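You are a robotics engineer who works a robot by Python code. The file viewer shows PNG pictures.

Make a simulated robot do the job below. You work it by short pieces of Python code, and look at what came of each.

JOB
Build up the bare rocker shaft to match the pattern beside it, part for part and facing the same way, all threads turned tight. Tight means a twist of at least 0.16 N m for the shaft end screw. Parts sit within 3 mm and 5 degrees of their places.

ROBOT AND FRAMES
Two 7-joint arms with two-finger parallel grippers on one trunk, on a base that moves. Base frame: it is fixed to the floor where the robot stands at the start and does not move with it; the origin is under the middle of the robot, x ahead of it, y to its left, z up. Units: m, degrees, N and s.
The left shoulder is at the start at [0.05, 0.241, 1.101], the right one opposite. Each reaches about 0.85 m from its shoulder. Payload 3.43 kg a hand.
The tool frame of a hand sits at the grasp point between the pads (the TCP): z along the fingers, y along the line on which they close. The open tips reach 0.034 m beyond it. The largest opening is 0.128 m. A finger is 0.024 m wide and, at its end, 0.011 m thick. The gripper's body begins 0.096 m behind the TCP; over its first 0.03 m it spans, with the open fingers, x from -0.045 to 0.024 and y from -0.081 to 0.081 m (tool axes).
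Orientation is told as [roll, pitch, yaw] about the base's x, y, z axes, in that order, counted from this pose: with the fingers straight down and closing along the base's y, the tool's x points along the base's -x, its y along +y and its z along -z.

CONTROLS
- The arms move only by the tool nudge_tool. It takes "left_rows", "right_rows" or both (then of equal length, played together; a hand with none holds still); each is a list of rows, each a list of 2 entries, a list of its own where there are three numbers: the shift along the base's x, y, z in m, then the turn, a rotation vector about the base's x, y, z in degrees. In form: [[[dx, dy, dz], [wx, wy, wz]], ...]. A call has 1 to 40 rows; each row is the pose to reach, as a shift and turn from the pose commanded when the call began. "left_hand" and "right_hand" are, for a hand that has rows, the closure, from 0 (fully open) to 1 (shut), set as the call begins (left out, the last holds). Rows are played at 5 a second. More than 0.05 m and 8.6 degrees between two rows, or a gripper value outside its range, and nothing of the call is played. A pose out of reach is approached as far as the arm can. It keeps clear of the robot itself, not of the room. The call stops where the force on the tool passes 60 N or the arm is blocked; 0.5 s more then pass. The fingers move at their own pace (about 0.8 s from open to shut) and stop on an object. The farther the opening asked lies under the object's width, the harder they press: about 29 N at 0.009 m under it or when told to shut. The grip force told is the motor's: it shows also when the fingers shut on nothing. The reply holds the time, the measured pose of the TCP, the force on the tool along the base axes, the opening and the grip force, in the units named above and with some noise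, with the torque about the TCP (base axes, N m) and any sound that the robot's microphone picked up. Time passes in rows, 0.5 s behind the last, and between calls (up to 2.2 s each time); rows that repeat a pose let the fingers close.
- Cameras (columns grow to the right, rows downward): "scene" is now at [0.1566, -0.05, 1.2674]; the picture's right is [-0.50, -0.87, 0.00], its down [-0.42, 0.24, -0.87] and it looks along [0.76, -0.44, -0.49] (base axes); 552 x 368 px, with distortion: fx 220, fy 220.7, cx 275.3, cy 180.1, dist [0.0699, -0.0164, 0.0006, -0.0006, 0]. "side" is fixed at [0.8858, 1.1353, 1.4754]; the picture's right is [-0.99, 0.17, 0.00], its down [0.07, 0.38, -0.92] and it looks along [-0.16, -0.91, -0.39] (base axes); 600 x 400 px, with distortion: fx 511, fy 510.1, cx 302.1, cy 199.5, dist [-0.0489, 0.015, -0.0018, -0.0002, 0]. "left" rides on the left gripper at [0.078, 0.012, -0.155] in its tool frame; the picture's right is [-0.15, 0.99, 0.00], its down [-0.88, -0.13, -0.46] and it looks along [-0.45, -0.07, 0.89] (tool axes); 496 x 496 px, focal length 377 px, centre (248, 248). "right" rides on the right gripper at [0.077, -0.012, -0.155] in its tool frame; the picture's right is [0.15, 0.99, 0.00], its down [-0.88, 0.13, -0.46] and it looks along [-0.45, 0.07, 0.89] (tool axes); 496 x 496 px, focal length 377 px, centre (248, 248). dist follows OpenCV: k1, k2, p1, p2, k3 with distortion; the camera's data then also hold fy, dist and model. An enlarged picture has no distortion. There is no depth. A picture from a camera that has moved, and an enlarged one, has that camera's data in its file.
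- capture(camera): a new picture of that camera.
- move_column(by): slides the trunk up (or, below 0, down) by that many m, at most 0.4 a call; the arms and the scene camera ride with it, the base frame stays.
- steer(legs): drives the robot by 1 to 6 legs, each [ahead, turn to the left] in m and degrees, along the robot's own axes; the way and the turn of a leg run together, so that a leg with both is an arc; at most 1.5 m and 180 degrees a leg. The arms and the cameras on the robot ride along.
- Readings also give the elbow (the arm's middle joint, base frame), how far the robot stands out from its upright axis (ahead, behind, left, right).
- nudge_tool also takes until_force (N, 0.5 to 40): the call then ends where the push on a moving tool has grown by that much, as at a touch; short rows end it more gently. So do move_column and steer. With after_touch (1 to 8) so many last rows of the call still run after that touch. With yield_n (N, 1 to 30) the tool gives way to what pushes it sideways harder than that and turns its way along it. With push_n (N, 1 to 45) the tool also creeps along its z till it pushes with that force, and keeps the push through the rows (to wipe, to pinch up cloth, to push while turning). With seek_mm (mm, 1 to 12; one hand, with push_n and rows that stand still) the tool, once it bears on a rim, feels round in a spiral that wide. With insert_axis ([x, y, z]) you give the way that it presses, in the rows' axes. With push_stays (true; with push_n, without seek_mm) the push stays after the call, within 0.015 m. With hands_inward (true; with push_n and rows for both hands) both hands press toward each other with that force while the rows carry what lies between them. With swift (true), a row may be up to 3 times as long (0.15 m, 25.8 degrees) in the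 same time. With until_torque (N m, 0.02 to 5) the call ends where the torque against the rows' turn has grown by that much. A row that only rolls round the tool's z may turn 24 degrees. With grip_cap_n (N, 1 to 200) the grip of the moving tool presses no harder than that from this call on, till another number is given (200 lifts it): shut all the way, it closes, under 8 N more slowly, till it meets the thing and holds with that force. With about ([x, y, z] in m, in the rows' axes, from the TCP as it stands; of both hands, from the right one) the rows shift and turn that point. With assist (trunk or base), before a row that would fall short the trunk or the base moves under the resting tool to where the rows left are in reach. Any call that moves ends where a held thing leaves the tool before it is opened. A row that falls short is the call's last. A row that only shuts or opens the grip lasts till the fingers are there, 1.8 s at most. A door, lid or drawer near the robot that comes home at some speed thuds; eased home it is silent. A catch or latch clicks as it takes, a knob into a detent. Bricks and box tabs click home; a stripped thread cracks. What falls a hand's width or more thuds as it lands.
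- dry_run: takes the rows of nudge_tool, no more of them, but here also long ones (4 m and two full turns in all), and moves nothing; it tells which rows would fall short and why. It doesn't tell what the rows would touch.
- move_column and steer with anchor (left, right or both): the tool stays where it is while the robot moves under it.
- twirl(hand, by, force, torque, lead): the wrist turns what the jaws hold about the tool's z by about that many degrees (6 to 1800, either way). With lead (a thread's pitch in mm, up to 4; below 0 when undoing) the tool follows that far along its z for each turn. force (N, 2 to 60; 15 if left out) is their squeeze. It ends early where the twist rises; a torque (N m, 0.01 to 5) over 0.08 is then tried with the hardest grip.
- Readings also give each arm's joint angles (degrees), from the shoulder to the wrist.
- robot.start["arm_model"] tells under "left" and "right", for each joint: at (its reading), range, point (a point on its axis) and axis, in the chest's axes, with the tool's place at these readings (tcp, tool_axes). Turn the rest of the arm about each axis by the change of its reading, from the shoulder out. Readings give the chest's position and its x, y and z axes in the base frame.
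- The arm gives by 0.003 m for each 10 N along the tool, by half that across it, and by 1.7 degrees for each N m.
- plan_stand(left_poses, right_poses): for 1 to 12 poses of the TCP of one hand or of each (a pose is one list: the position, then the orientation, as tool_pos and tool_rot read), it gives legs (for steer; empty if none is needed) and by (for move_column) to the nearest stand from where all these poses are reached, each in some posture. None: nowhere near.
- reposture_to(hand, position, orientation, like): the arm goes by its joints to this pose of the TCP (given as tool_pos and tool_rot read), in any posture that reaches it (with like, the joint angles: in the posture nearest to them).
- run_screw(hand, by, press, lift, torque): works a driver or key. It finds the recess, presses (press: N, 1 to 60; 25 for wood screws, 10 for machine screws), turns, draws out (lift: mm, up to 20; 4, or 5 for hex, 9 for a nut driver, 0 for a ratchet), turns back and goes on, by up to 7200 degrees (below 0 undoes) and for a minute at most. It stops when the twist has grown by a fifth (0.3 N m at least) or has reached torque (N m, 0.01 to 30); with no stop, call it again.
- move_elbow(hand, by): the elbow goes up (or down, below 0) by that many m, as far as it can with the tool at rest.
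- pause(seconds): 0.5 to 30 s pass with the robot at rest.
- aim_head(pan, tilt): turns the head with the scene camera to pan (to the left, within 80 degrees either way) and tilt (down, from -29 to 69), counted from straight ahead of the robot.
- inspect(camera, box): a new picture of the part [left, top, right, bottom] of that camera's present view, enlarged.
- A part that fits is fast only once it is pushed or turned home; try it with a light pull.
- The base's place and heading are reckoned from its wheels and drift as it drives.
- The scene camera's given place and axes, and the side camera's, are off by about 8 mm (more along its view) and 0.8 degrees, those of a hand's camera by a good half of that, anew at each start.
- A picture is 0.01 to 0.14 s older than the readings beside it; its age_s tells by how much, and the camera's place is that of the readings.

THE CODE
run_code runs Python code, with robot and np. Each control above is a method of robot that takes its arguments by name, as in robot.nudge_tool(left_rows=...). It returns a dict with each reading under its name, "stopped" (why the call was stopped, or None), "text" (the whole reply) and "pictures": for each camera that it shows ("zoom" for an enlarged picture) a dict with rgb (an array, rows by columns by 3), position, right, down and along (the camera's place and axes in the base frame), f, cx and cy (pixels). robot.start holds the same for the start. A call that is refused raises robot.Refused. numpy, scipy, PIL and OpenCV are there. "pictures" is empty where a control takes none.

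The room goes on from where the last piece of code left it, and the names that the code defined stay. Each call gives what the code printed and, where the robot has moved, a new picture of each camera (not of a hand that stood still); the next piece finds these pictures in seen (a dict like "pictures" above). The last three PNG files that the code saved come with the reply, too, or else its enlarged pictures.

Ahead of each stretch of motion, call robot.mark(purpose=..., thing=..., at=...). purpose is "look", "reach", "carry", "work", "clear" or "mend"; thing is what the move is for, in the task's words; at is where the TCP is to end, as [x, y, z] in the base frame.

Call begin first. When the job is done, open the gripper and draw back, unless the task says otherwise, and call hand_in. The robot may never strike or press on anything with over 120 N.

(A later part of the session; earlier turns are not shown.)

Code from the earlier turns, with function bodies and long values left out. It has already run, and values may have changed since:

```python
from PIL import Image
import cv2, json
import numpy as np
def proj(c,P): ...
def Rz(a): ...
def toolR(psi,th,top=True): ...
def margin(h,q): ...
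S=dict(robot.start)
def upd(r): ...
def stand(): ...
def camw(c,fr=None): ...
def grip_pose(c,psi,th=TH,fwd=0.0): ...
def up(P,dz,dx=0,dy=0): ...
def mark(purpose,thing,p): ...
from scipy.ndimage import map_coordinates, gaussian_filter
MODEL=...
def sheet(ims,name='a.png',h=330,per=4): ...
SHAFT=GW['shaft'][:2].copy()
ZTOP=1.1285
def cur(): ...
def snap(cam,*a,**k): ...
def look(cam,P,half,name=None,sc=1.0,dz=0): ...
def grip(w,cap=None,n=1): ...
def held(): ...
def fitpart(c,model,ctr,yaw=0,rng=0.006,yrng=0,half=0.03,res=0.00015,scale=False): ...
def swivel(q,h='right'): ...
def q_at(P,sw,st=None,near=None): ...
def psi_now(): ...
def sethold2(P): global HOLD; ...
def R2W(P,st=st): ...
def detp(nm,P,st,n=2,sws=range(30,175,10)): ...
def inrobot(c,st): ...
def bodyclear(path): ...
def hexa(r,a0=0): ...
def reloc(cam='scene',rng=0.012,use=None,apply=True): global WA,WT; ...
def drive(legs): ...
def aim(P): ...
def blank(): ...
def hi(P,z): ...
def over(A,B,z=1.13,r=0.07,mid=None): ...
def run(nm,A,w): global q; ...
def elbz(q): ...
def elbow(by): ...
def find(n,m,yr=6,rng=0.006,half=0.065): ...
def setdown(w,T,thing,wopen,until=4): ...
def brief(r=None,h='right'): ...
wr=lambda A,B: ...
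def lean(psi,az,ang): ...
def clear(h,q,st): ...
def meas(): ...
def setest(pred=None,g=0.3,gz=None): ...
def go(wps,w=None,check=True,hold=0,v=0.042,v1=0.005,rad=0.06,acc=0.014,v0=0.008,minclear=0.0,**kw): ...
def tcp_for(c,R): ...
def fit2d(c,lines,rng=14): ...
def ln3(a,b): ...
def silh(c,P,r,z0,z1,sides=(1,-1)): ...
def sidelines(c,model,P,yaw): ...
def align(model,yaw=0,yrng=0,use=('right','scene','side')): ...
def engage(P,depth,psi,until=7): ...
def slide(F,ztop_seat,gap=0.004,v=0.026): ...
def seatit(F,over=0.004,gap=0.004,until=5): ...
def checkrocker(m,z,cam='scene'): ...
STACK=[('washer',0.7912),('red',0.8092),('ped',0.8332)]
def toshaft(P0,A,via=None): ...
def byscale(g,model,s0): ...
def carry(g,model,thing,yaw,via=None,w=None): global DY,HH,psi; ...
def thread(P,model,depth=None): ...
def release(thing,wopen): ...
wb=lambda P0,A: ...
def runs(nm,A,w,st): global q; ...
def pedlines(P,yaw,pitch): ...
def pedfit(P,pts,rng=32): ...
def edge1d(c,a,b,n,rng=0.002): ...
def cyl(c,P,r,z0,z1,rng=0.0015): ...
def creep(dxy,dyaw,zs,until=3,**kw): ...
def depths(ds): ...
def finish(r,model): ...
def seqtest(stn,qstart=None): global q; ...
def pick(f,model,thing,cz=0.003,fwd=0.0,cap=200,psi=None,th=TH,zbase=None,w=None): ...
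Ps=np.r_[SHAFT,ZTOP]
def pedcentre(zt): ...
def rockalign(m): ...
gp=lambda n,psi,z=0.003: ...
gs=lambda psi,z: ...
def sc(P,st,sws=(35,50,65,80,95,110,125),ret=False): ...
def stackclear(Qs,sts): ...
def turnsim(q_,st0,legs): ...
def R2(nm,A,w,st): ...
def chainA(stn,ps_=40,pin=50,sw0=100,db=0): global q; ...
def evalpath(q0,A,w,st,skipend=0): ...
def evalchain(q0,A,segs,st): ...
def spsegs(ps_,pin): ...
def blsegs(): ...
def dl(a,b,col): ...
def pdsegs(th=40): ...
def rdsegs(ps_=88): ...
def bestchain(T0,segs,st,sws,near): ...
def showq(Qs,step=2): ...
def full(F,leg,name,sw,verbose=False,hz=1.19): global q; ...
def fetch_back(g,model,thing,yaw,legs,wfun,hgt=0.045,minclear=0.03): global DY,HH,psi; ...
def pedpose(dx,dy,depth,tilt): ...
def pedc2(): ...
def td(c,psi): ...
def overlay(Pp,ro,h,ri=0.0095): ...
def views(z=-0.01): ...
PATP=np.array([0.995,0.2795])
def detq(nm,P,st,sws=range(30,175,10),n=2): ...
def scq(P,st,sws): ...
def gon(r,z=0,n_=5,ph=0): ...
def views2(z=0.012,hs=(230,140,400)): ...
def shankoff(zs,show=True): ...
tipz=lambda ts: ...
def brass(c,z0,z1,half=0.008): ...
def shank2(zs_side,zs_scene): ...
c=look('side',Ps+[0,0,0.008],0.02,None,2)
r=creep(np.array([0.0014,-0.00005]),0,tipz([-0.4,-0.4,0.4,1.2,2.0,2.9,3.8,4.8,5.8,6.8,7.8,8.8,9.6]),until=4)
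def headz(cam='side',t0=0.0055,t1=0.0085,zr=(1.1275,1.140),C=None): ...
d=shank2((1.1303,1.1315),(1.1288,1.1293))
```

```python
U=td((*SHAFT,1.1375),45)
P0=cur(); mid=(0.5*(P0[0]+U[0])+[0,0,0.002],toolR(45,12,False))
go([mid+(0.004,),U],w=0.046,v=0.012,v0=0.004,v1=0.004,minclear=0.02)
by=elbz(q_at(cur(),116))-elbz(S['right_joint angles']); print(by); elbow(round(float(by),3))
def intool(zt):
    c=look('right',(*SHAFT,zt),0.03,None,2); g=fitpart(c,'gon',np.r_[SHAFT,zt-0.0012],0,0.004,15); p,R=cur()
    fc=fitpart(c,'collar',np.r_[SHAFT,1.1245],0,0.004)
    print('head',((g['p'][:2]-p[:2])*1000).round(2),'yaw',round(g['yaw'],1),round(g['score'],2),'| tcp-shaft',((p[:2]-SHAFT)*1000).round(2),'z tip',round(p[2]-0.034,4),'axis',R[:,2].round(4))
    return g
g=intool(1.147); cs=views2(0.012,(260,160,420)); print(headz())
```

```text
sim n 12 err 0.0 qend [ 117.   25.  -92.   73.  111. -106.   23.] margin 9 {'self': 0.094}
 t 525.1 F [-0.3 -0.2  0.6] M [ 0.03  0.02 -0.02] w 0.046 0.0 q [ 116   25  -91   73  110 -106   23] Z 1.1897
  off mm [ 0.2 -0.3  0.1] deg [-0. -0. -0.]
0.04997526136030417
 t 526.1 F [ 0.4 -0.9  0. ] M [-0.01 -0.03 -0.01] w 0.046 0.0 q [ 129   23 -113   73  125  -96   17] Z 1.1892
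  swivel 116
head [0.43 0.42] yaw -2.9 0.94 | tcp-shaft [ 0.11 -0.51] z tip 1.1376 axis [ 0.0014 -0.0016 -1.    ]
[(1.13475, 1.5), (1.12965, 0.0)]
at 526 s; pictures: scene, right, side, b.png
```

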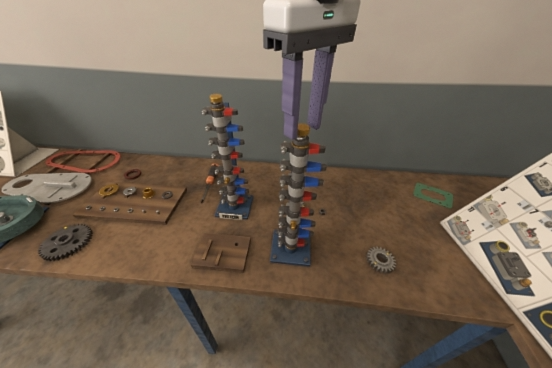

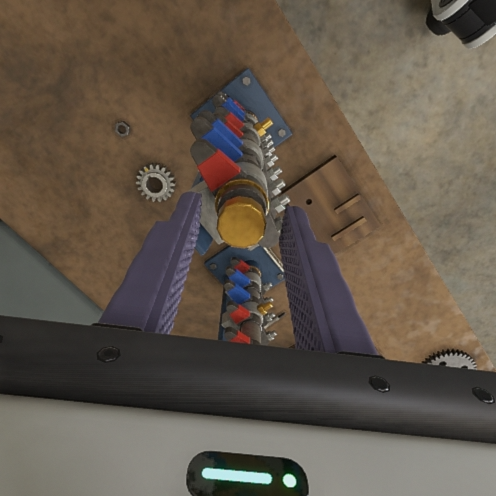

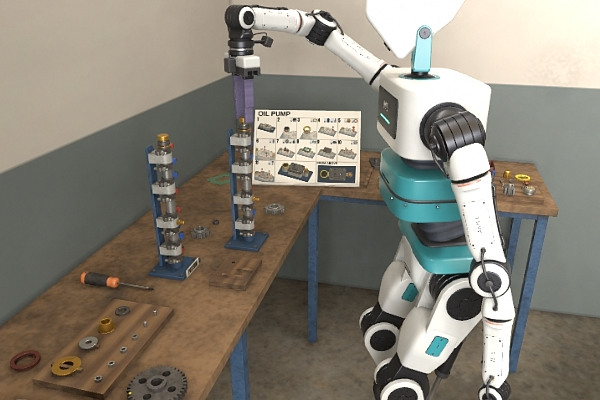

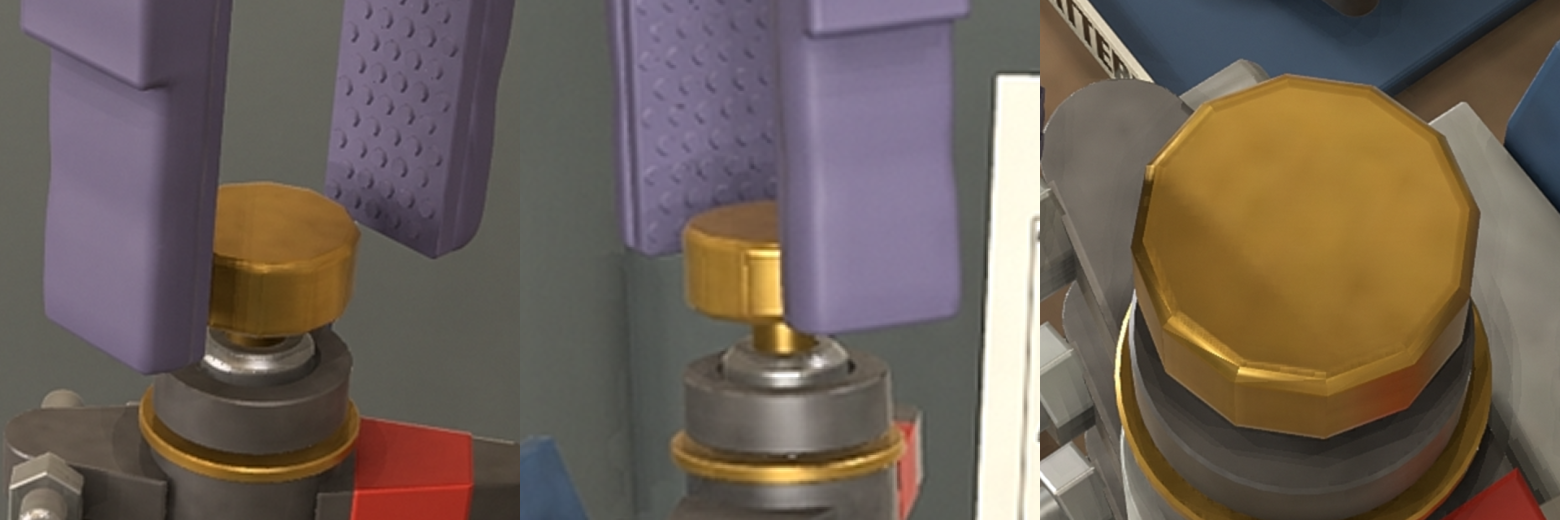

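```python
mark('work','shaft end screw',td((*SHAFT,1.131),45)[0])
r=upd(robot.twirl(hand='right',by=360,force=15,lead=1.5)); brief(r); setest()
print([l for l in r['text'].split('\n') if not l.startswith(('left_','right_','chest','stands','robot x','trunk'))])
print(headz(),headz('scene'),cur()[0].round(4),psi_now()); cs=views2(0.012,(260,160,420))
```

```text
stopped:  ['fingers rolled: 360.0', 'strokes: 4']
 t 552.8 F [0.8 0.7 1.1] M [-0.01 -0.    0.01] w 0.0416 0.1 q [ 107   24  -75   72   99 -115   24] Z 1.1888
['time_s: 552.8', 'head pan, tilt: [-11.9, 40.1]', 'fingers rolled: 360.0', 'strokes: 4']
[(1.1333, 1.6), (1.1288, 0.1)] [(1.1343, 0.0), (1.1338, 1.5)] [0.8553 0.0807 1.1708] 46.3290940825532
at 553 s; pictures: scene, right, side, b.png
```

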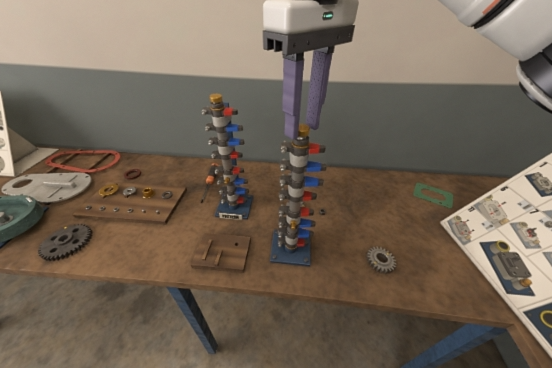

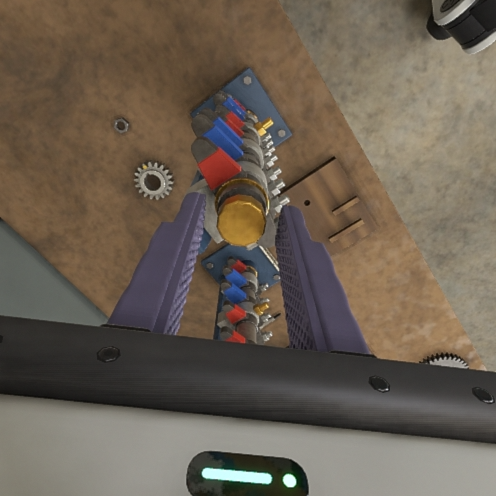

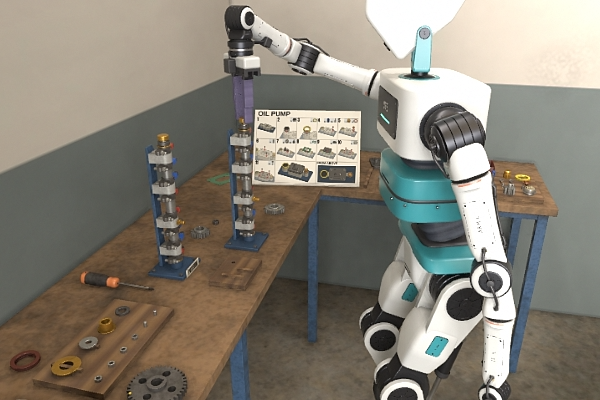

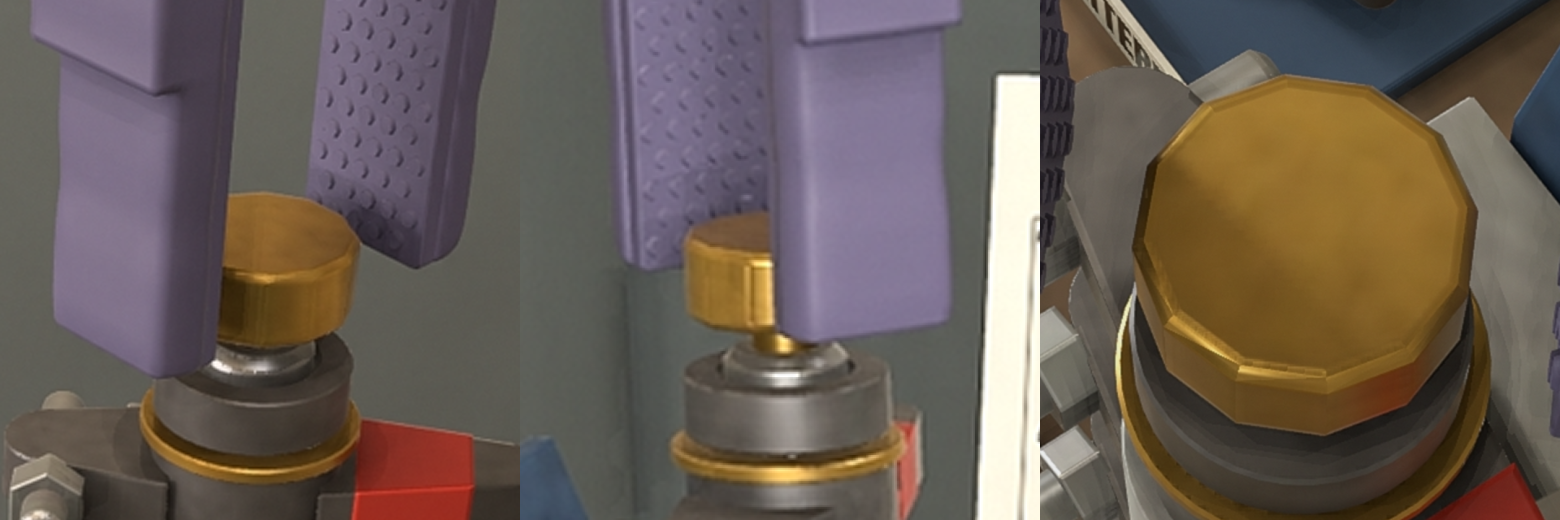

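```python
r=upd(robot.twirl(hand='right',by=1500,force=15,lead=1.5,torque=0.25)); brief(r); setest()
print([l for l in r['text'].split('\n') if not l.startswith(('left_','right_','chest','stands','robot x','trunk'))])
print(headz(),headz('scene'),cur()[0].round(4),psi_now()); cs=views2(0.008,(260,160,420))
```

```text
stopped:  ['fingers rolled: 1030.0', 'strokes: 7']
 t 611.5 F [ 0.3  0.3 -0.2] M [ 0.04 -0.01  0.01] w 0.0409 0.0 q [ 105   24  -74   72   98 -116  154] Z 1.1888
['time_s: 611.5', 'head pan, tilt: [-11.9, 40.1]', 'fingers rolled: 1030.0', 'strokes: 7']
[(1.12885, 1.7), (1.12905, 1.8)] [(1.1331, 0.0), (1.13315, 0.0)] [0.8551 0.0812 1.1678] -83.52429428589059
at 612 s; pictures: scene, right, side, b.png
```

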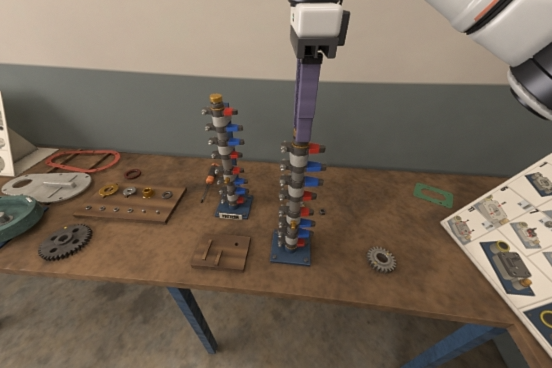

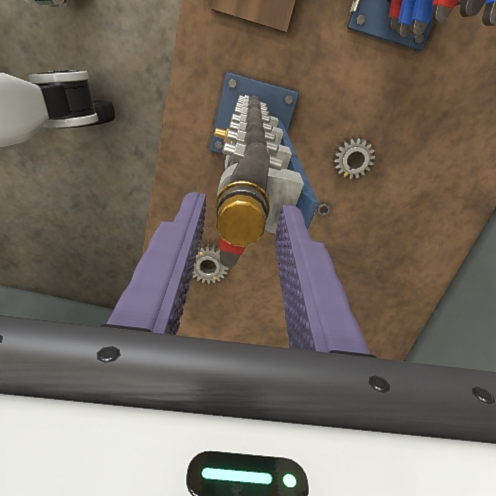

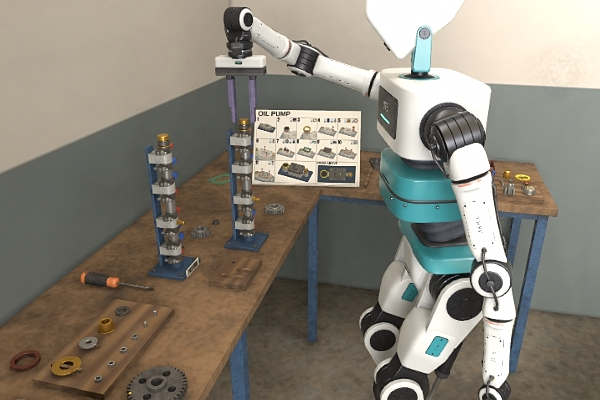

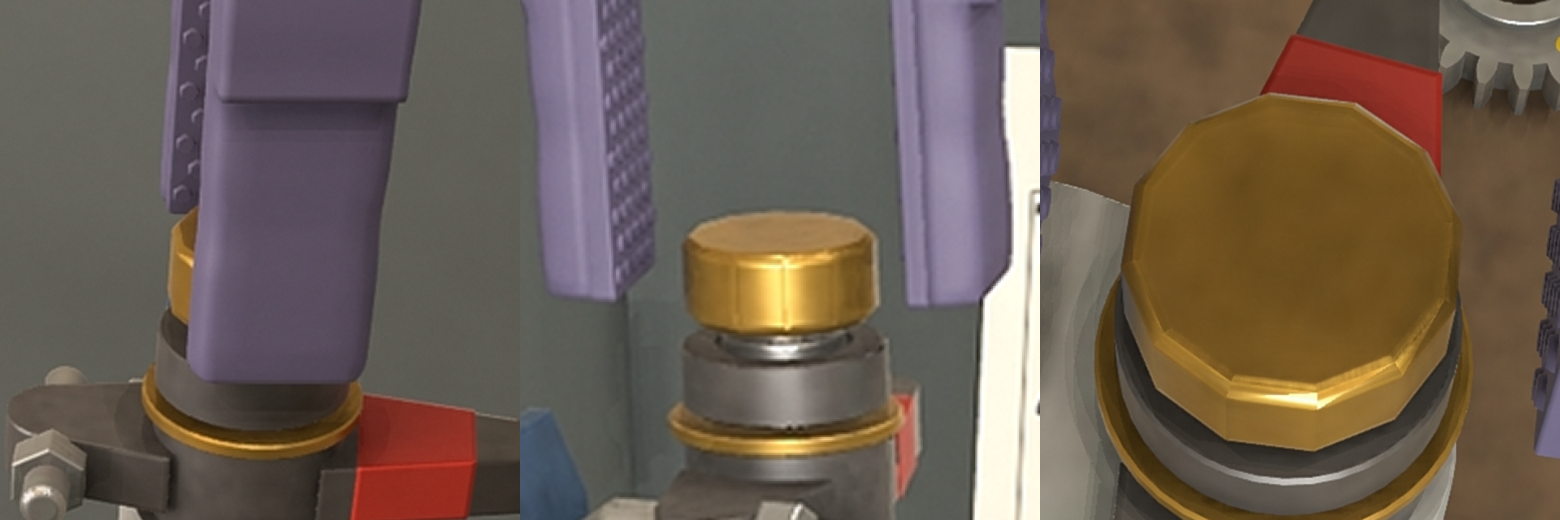

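```python
print(r['text'][-400:]); print(r['stopped'])
r=upd(robot.twirl(hand='right',by=400,force=15,lead=1.5,torque=0.25)); brief(r); setest()
print([l for l in r['text'].split('\n') if not l.startswith(('left_','right_','chest','stands','robot x','trunk'))])
print(headz(),headz('scene'),cur()[0].round(4),psi_now()); cs=views2(0.008,(260,160,420))
```

```text
es: [105.3, 23.6, -73.5, 72.0, 97.8, -116.0, 153.7]
right_elbow: [0.6356, -0.43, 1.2731]
trunk travel left (down, up): [-0.36, 0.041]
robot x, y, heading: [0.3311, -0.059, -4.0]
stands out: [0.579, 0.28, 0.461, 0.419]
chest position: [0.3305, -0.0591, 1.1888]
chest axes: [[0.9974, -0.0715, 0.0], [0.0715, 0.9974, 0.0], [0.0, 0.0, 1.0]]
head pan, tilt: [-11.9, 40.1]
fingers rolled: 1030.0
strokes: 7
None
stopped: it turns too hard, or the strokes slip, at about 0.19 N m ['fingers rolled: 342.0', 'strokes: 4']
 t 654.1 F [0.3 0.4 1.2] M [-0.   -0.02  0.04] w 0.0407 0.0 q [ 109   24  -78   71  102 -114   97] Z 1.189
['time_s: 654.1', 'head pan, tilt: [-11.9, 40.1]', 'fingers rolled: 342.0', 'strokes: 4', 'stopped: it turns too hard, or the strokes slip, at about 0.19 N m']
[(1.1287, 1.6), (1.1289, 1.7)] [(1.12975, 1.7), (1.12905, 1.7)] [0.8542 0.082  1.1741] -27.963829308026444
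at 654 s; pictures: scene, right, side, b.png
```

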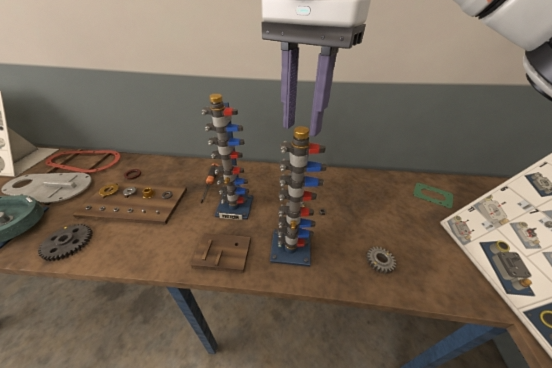

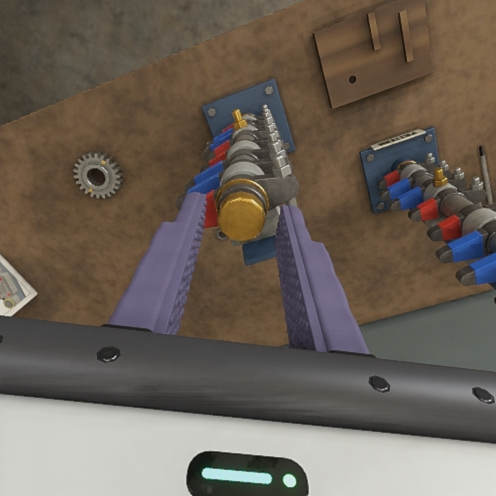

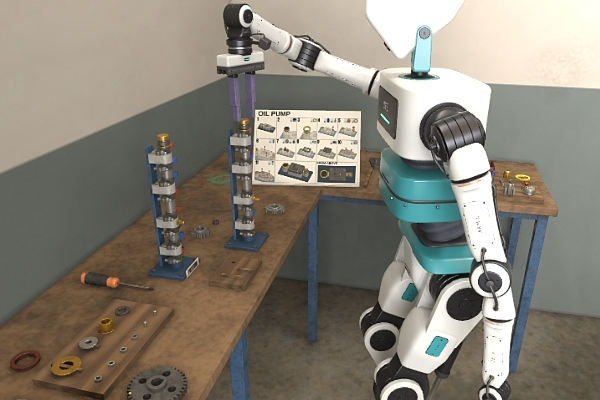

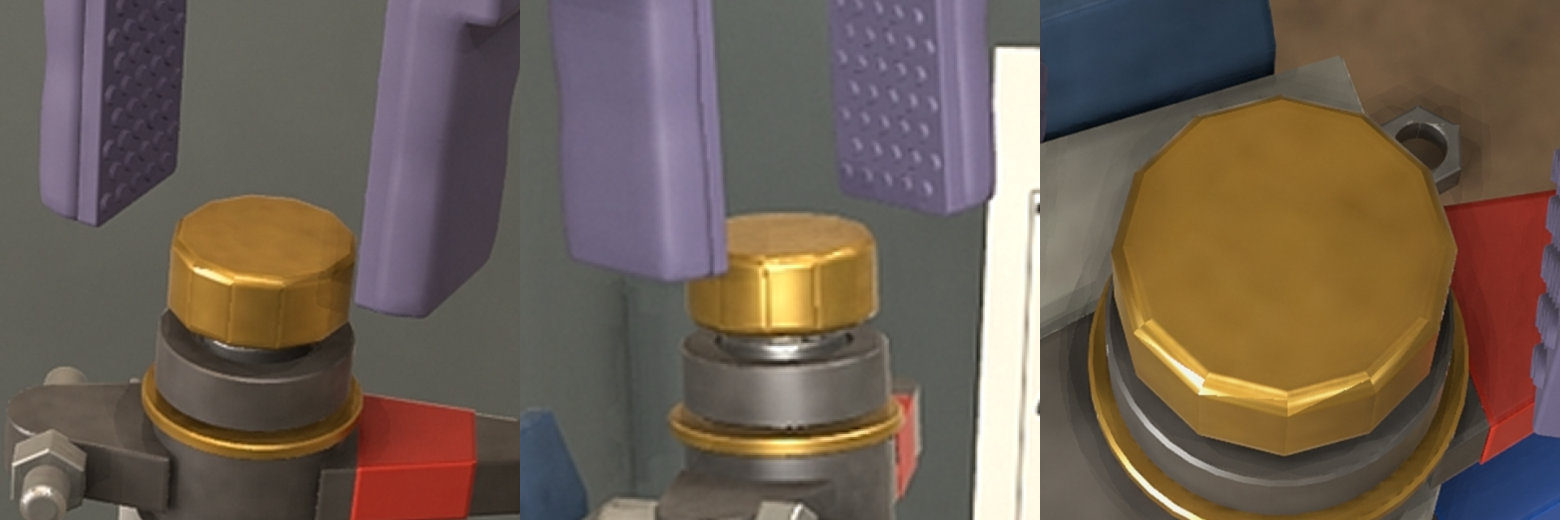

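```python
g=intool(1.1408); print(psi_now(),swivel(S['right_joint angles']))
c=look('scene',(*SHAFT,1.14),0.02,None,2); g2=fitpart(c,'gon',np.r_[SHAFT,1.1396],0,0.003,15); print(g2['d'],g2['yaw'],g2['score'])
sheet([g['im'],g2['im']],h=400)
```

```text
head [-0.05 -0.55] yaw 9.1 0.9 | tcp-shaft [-0.1   2.02] z tip 1.1401 axis [-0.0132 -0.0062 -0.9999]
-27.963829308026444 83.84013327926057
[ 0.6028 -0.5967] 11.5363246632479 0.7962811628977594
at 654 s; pictures: a.png
```

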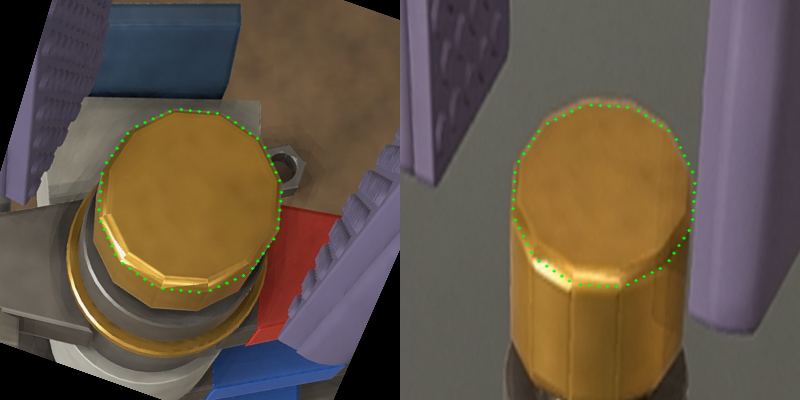

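```python
mark('work','shaft end screw',td((*SHAFT,1.130),-5)[0])
by=elbz(q_at(cur(),112))-elbz(S['right_joint angles']); elbow(round(float(by),3))
setest(); print(cur()[0].round(4),cur()[1][:,2].round(4),psi_now()); g=intool(1.1408)
p,R=cur(); dxy=(g['p'][:2]-(p+0.03*R[:,2])[:2]); print(dxy*1000)
Pn=(p+np.r_[np.clip(dxy,-0.001,0.001),1.1302+0.034-p[2]],Rz(-5-psi_now())@R)
r=go([Pn],v=0.008,v0=0.004,v1=0.003,hold=2,check=False,until_force=8)
g=intool(1.1408); cs=views2(0.008,(260,160,420))
```

```text
t 655.2 F [-0.1  0.6  0. ] M [-0.01 -0.    0.02] w 0.0407 0.1 q [ 125   23 -106   71  121 -100   92] Z 1.1893
  swivel 110
[0.8543 0.0818 1.1741] [-0.0122 -0.0073 -0.9999] -28.022427147481483
head [-0.23 -0.42] yaw 9.1 0.9 | tcp-shaft [0.05 1.76] z tip 1.1401 axis [-0.0122 -0.0073 -0.9999]
[ 0.1382 -0.1982]
 t 659.2 F [-0.7  0.2  0.4] M [ 0.02 -0.    0.  ] w 0.0407 0.0 q [ 123   24 -103   72  118 -100   70] Z 1.1887
  off mm [-0.  -0.3  0.5] deg [ 0.   0.  -0.1]
head [ 0.17 -0.16] yaw 9.2 0.92 | tcp-shaft [0.16 1.31] z tip 1.1307 axis [-0.0089 -0.0113 -0.9999]
at 659 s; pictures: scene, right, side, b.png
```

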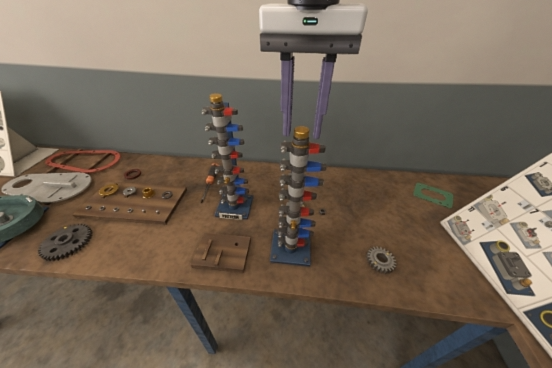

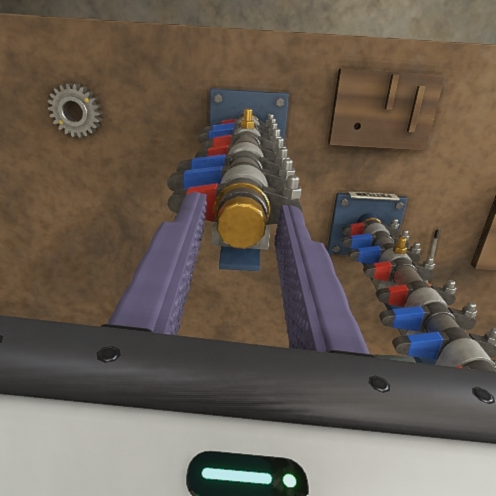

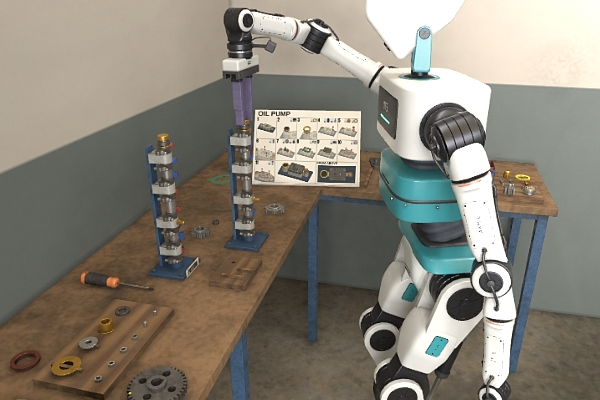

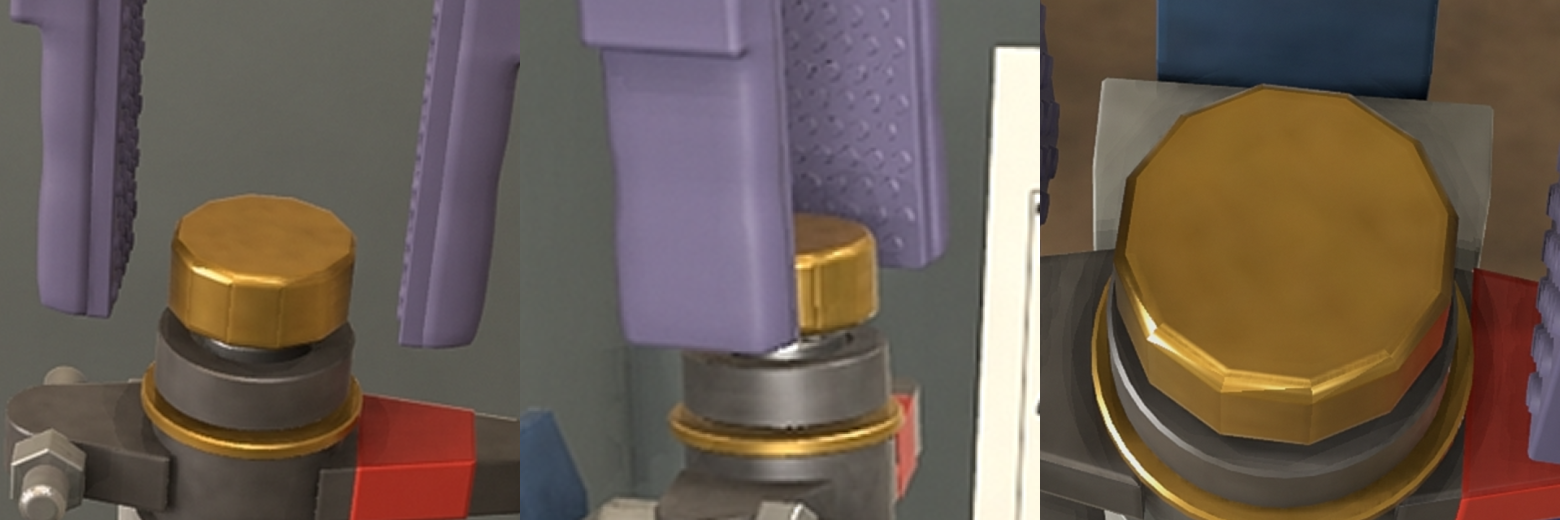

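```python
r=upd(robot.nudge_tool(right_rows=[[[0,0,0],[0,0,0]]]*3,right_hand=1,grip_cap_n=200)); brief(r); M0=np.array(S['right_moment']); psi0=S['right_tool_rot'][2]
rows=[[[0,0,0],[0,0,-0.8*k]] for k in range(1,37)]
r=upd(robot.nudge_tool(right_rows=rows,until_torque=0.24)); brief(r); print(r['stopped']); setest()
print([l for l in r['text'].split('\n') if 'heard' in l or 'torque' in l or 'moment' in l or 'twist' in l]); print('turned',S['right_tool_rot'][2]-psi0)
g=intool(1.1408)
for k in range(3):
    c=robot.capture(camera='side'); print(c.get('right_moment'),c.get('right_contact_force'))
```

```text
t 660.6 F [ 0.5  1.3 -0.1] M [-0.03  0.02 -0.02] w 0.0262 28.9 q [ 123   24 -103   72  118 -100   70] Z 1.1887
stopped: stopped in row 4 (right hand): the torque grew by the amount asked; the commanded pose is now the measured one []
 t 661.8 F [ 0.6 -0.4  1.1] M [0.01 0.   0.  ] w 0.0262 29.2 q [ 123   24 -103   72  118 -100   72] Z 1.1887
stopped in row 4 (right hand): the torque grew by the amount asked; the commanded pose is now the measured one
['left_moment: [0.01, 0.0, -0.01]', 'right_moment: [0.01, 0.0, 0.0]', 'stopped in row 4 (right hand): the torque grew by the amount asked; the commanded pose is now the measured one']
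turned -1.6000000000000014
head [ 0.08 -0.36] yaw 9.0 0.93 | tcp-shaft [0.58 1.18] z tip 1.1308 axis [-0.0101 -0.0107 -0.9999]
None None
None None
None None
at 662 s; pictures: scene, right, side, 1850_zoom.png
```

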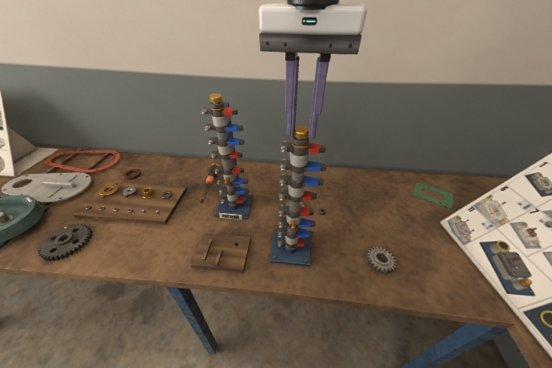

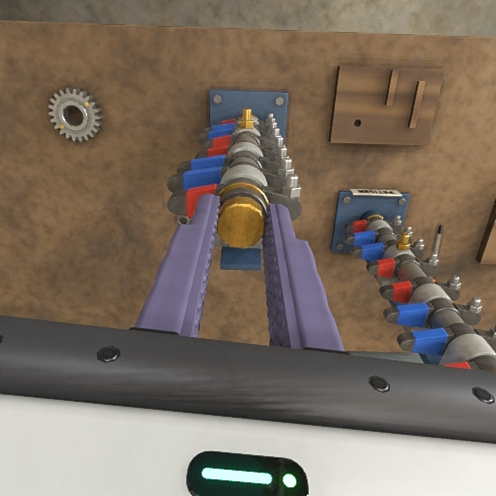

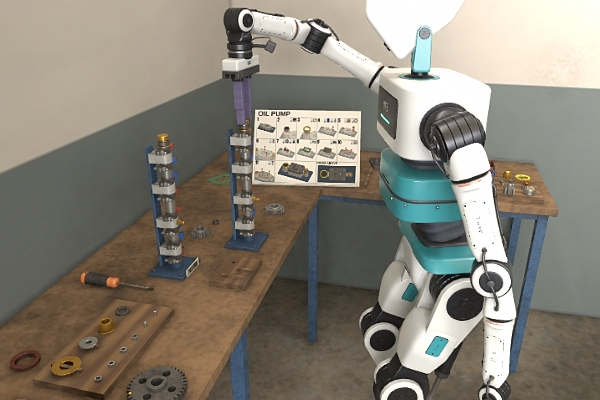

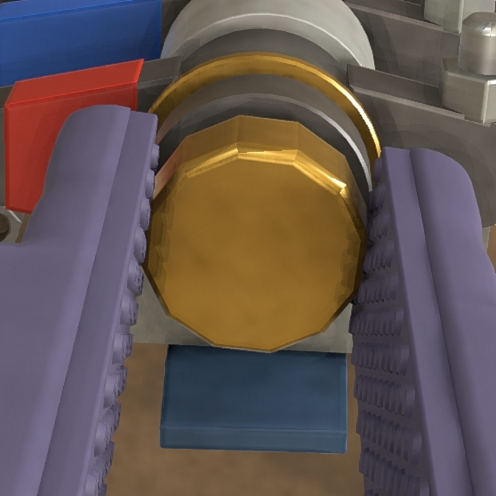

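```python
STACK.append(('screw',1.1408))
E=grip_pose((0.74,-0.17,1.10),15,35)
mark('clear','shaft end screw',E[0])
grip(0.05)
B=cur(); W=[up(B,0.028)+(0.015,),grip_pose((0.80,-0.02,1.17),5,18)+(0.05,),E]
q=np.array(S['right_joint angles'],float); Qs=runs('away',B,W,stand()); print([stackclear([a],stand()) for a in Qs],[round(margin('right',a)) for a in Qs])
go(W,w=0.128,minclear=0.03)
```

```text
t 662.3 F [ 0.7  0.1 -0.8] M [-0.    0.01 -0.03] w 0.0502 0.0 q [ 123   24 -103   72  118 -100   72] Z 1.1887
away sim n 11 err 0.0082 qend [ 140.   99.  -93.  144.   99. -101.   49.] margin 0 {'self': 0.088}
[-0.0, 0.016, 0.02, 0.026, 0.041, 0.069, 0.102, 0.131, 0.153, 0.168, 0.176] [13, 13, 15, 17, 17, 18, 11, 5, 1, 0, 0]
sim n 11 err 0.0082 qend [ 140.   99.  -93.  144.   99. -101.   49.] margin 0 {'self': 0.088}
Traceback (most recent call last):
  File "code231", line 7, in <module>
    go(W,w=0.128,minclear=0.03)
    ~~^^^^^^^^^^^^^^^^^^^^^^^^^
  File "code79", line 19, in go
    if 'every row is in reach' not in d['text']: raise RuntimeError('DRY '+d['text'])
                                                 ^^^^^^^^^^^^^^^^^^^^^^^^^^^^^^^^^^^^
RuntimeError: DRY right hand would fall short: row 10, 11 (row 10: joint 4 at its end (1 is at the shoulder); short by 0.009 m and 1.0 degrees; the last pose is in reach with the trunk moved by -0.05 m; with assist the robot looks for a place from which the rows are in reach)
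at 662 s; pictures: scene, right, side
```

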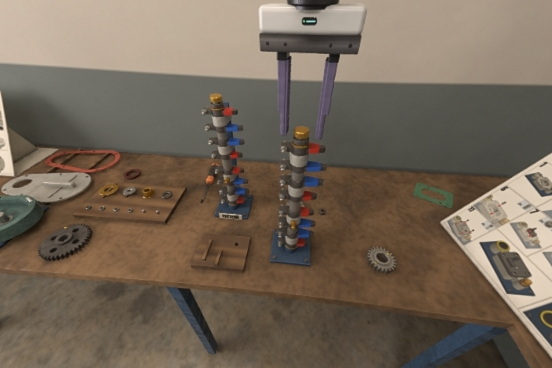

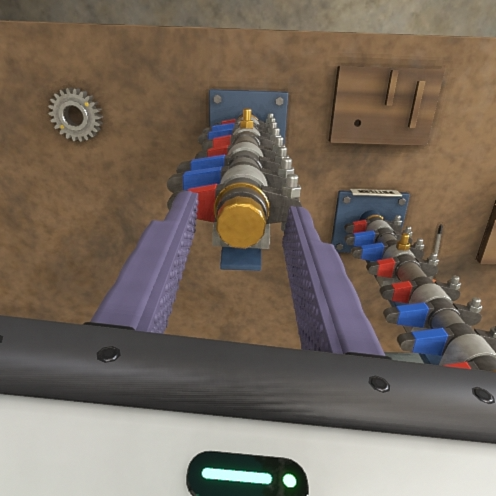

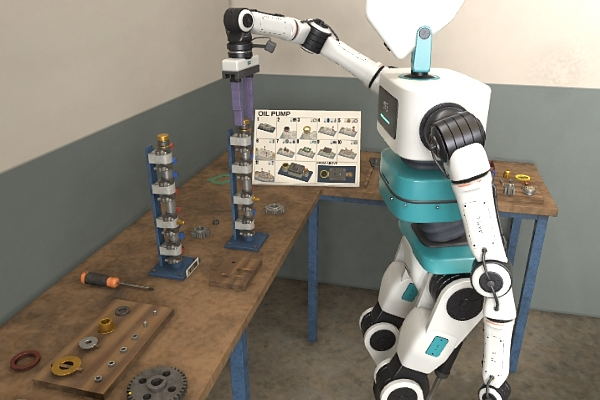

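```python
E=grip_pose((0.82,-0.17,1.12),20,22)
B=cur(); W=[up(B,0.028)+(0.015,),grip_pose((0.825,-0.02,1.17),6,12)+(0.05,),E]
q=np.array(S['right_joint angles'],float); Qs=runs('away',B,W,stand()); print([stackclear([a],stand()) for a in Qs],[round(margin('right',a)) for a in Qs])
assert min(margin('right',a) for a in Qs)>6
mark('clear','shaft end screw',E[0])
go(W,w=0.128,minclear=0.03)
reloc()
for m,z in STACK:
    if m in('red','blue'):
        checkrocker(m,z)
        c=look('scene',(*PATP,z),0.06,None,2); M_=MODEL[m]; g=fitpart(c,M_[M_[:,4]<0],np.r_[PATP,z],90,0.003,6); print('     pattern',g['d'].round(1),'yaw',round(g['yaw'],1),round(g['score'],2))
def elev(cam,C,z0=0.765,z1=1.15,half=0.065,res=0.0003):
    cw0=camw(snap(cam)); out=[]
    zs=np.linspace(z1,z0,4)
    for za,zb in zip(zs[:-1],zs[1:]):
        c=look(cam,(*C,(za+zb)/2),0.09,None,2); cw=camw(c)
        if cam=='scene': ax=np.array([0,-1.,0])
        else: ax=np.array([-1.,0,0])
        U,Z=np.meshgrid(np.arange(-half,half,res),np.arange(za,zb,-res)); X=np.r_[C,0]+U[...,None]*ax+Z[...,None]*np.array([0,0,1.])
        uv=proj(cw,X.reshape(-1,3)).reshape(*U.shape,2).astype(np.float32); out.append(cv2.remap(c['rgb'],uv[...,0],uv[...,1],cv2.INTER_CUBIC))
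    return np.vstack(out)
Image.fromarray(np.hstack([elev('scene',PATP),elev('scene',SHAFT),elev('side',PATP),elev('side',SHAFT)])).save('a.png')
```

```text
away sim n 10 err 0.0 qend [ 136.   81. -101.  119.  100.  -99.   36.] margin 12 {'self': 0.087}
[0.0, 0.016, 0.021, 0.024, 0.045, 0.075, 0.105, 0.128, 0.143, 0.152] [13, 12, 14, 15, 15, 16, 16, 16, 16, 16]
sim n 10 err 0.0 qend [ 136.   81. -101.  119.  100.  -99.   36.] margin 12 {'self': 0.087}
 t 664.8 F [-0.1 -0.2 -0.1] M [ 0.01 -0.04 -0.01] w 0.1281 0.0 q [ 134   82  -98  119  100 -100   36] Z 1.19
  off mm [-1.4 -0.6  0.6] deg [ 0.1 -0.  -0.1]
reloc turn 0.04 shift at shaft mm [ 0.1 -0.3] {'sFL': 0.1, 'sFR': 0.1, 'sBL': 13.6, 'pFR': 0.2, 'pBR': 0.1, 'gear': 0.2}
 stand [ 0.326  0.066 18.026  1.19 ]
  stack red 0.809 d [ 0.5 -0.1] yaw 89.7 0.74
     pattern [0.7 0.7] yaw 91.9 0.68
  stack blue 0.851 d [0.4 0.5] yaw 89.3 0.76
     pattern [0.6 1.2] yaw 91.7 0.71
  stack blue 0.891 d [0.7 0.1] yaw 89.9 0.72
     pattern [0.7 1.4] yaw 91.6 0.7
  stack red 0.933 d [-0.1  0.2] yaw 90.1 0.76
     pattern [-0.5  0.7] yaw 93.0 0.74
  stack red 0.987 d [0.5 0.4] yaw 90.3 0.72
     pattern [1.2 1.3] yaw 91.9 0.72
  stack blue 1.029 d [0.7 0.4] yaw 90.1 0.77
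     pattern [1.4 1.7] yaw 91.8 0.71
  stack blue 1.069 d [0.8 0.3] yaw 89.3 0.71
     pattern [1.4 1.8] yaw 91.6 0.68
  stack red 1.111 d [0.6 0.2] yaw 89.2 0.73
     pattern [1.6 1.7] yaw 91.5 0.69
at 665 s; pictures: scene, right, side, a.png
```

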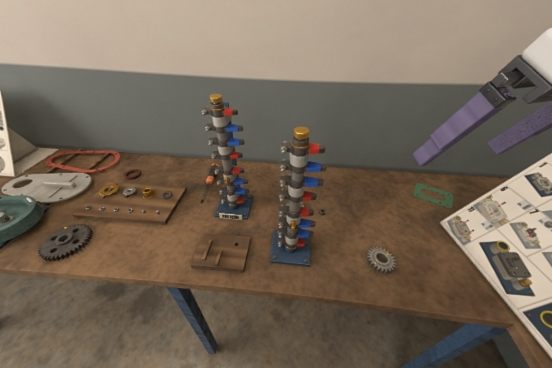

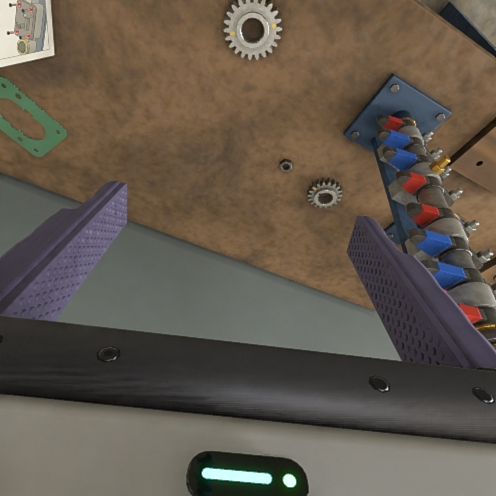

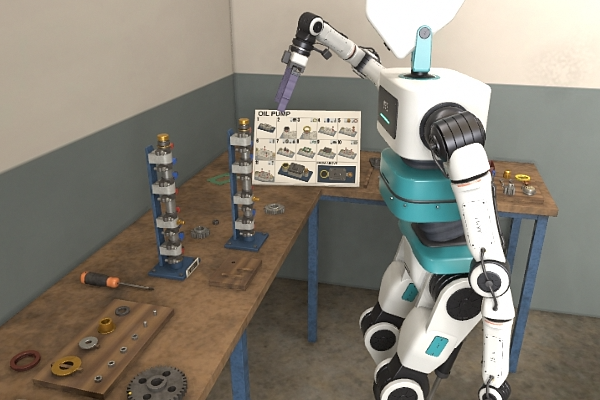

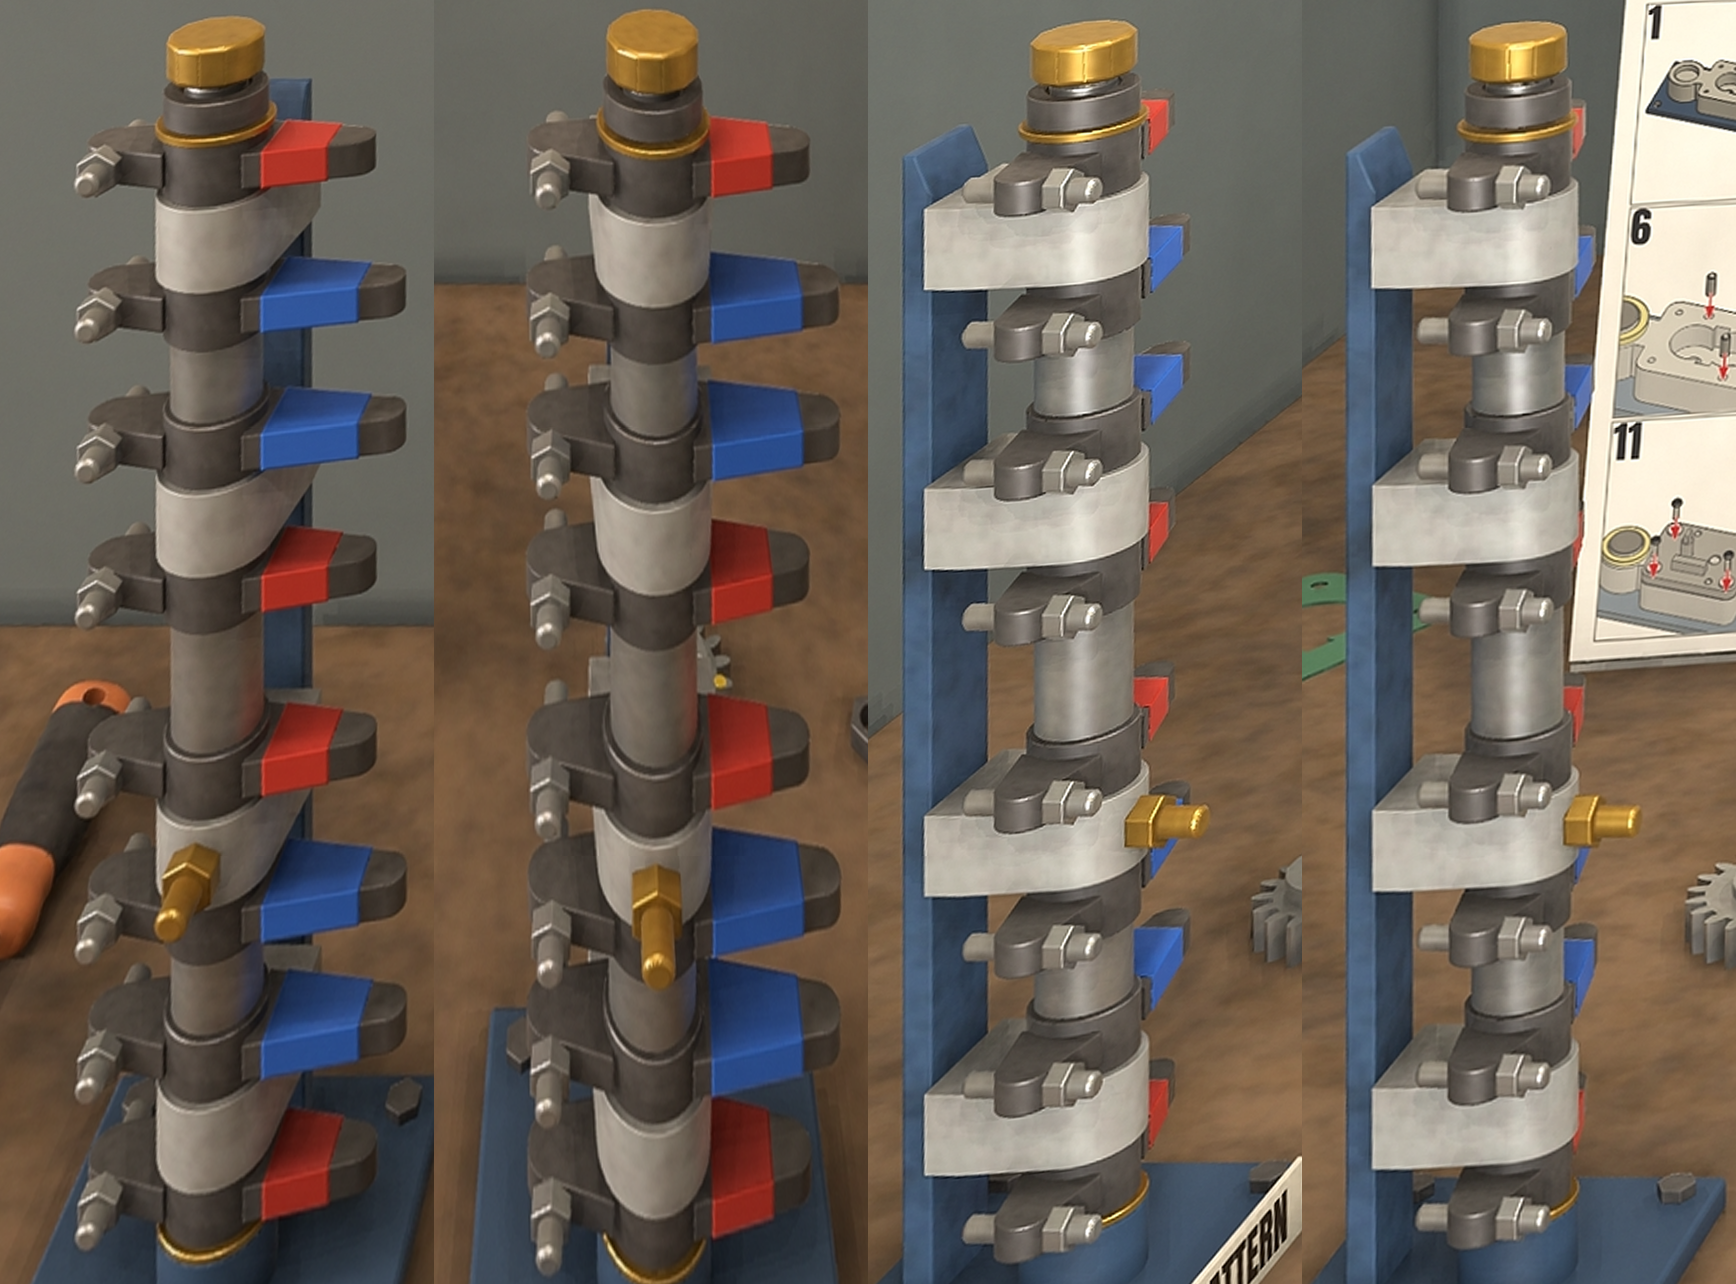

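Request:
hand_in()

```text
Handed in.
```

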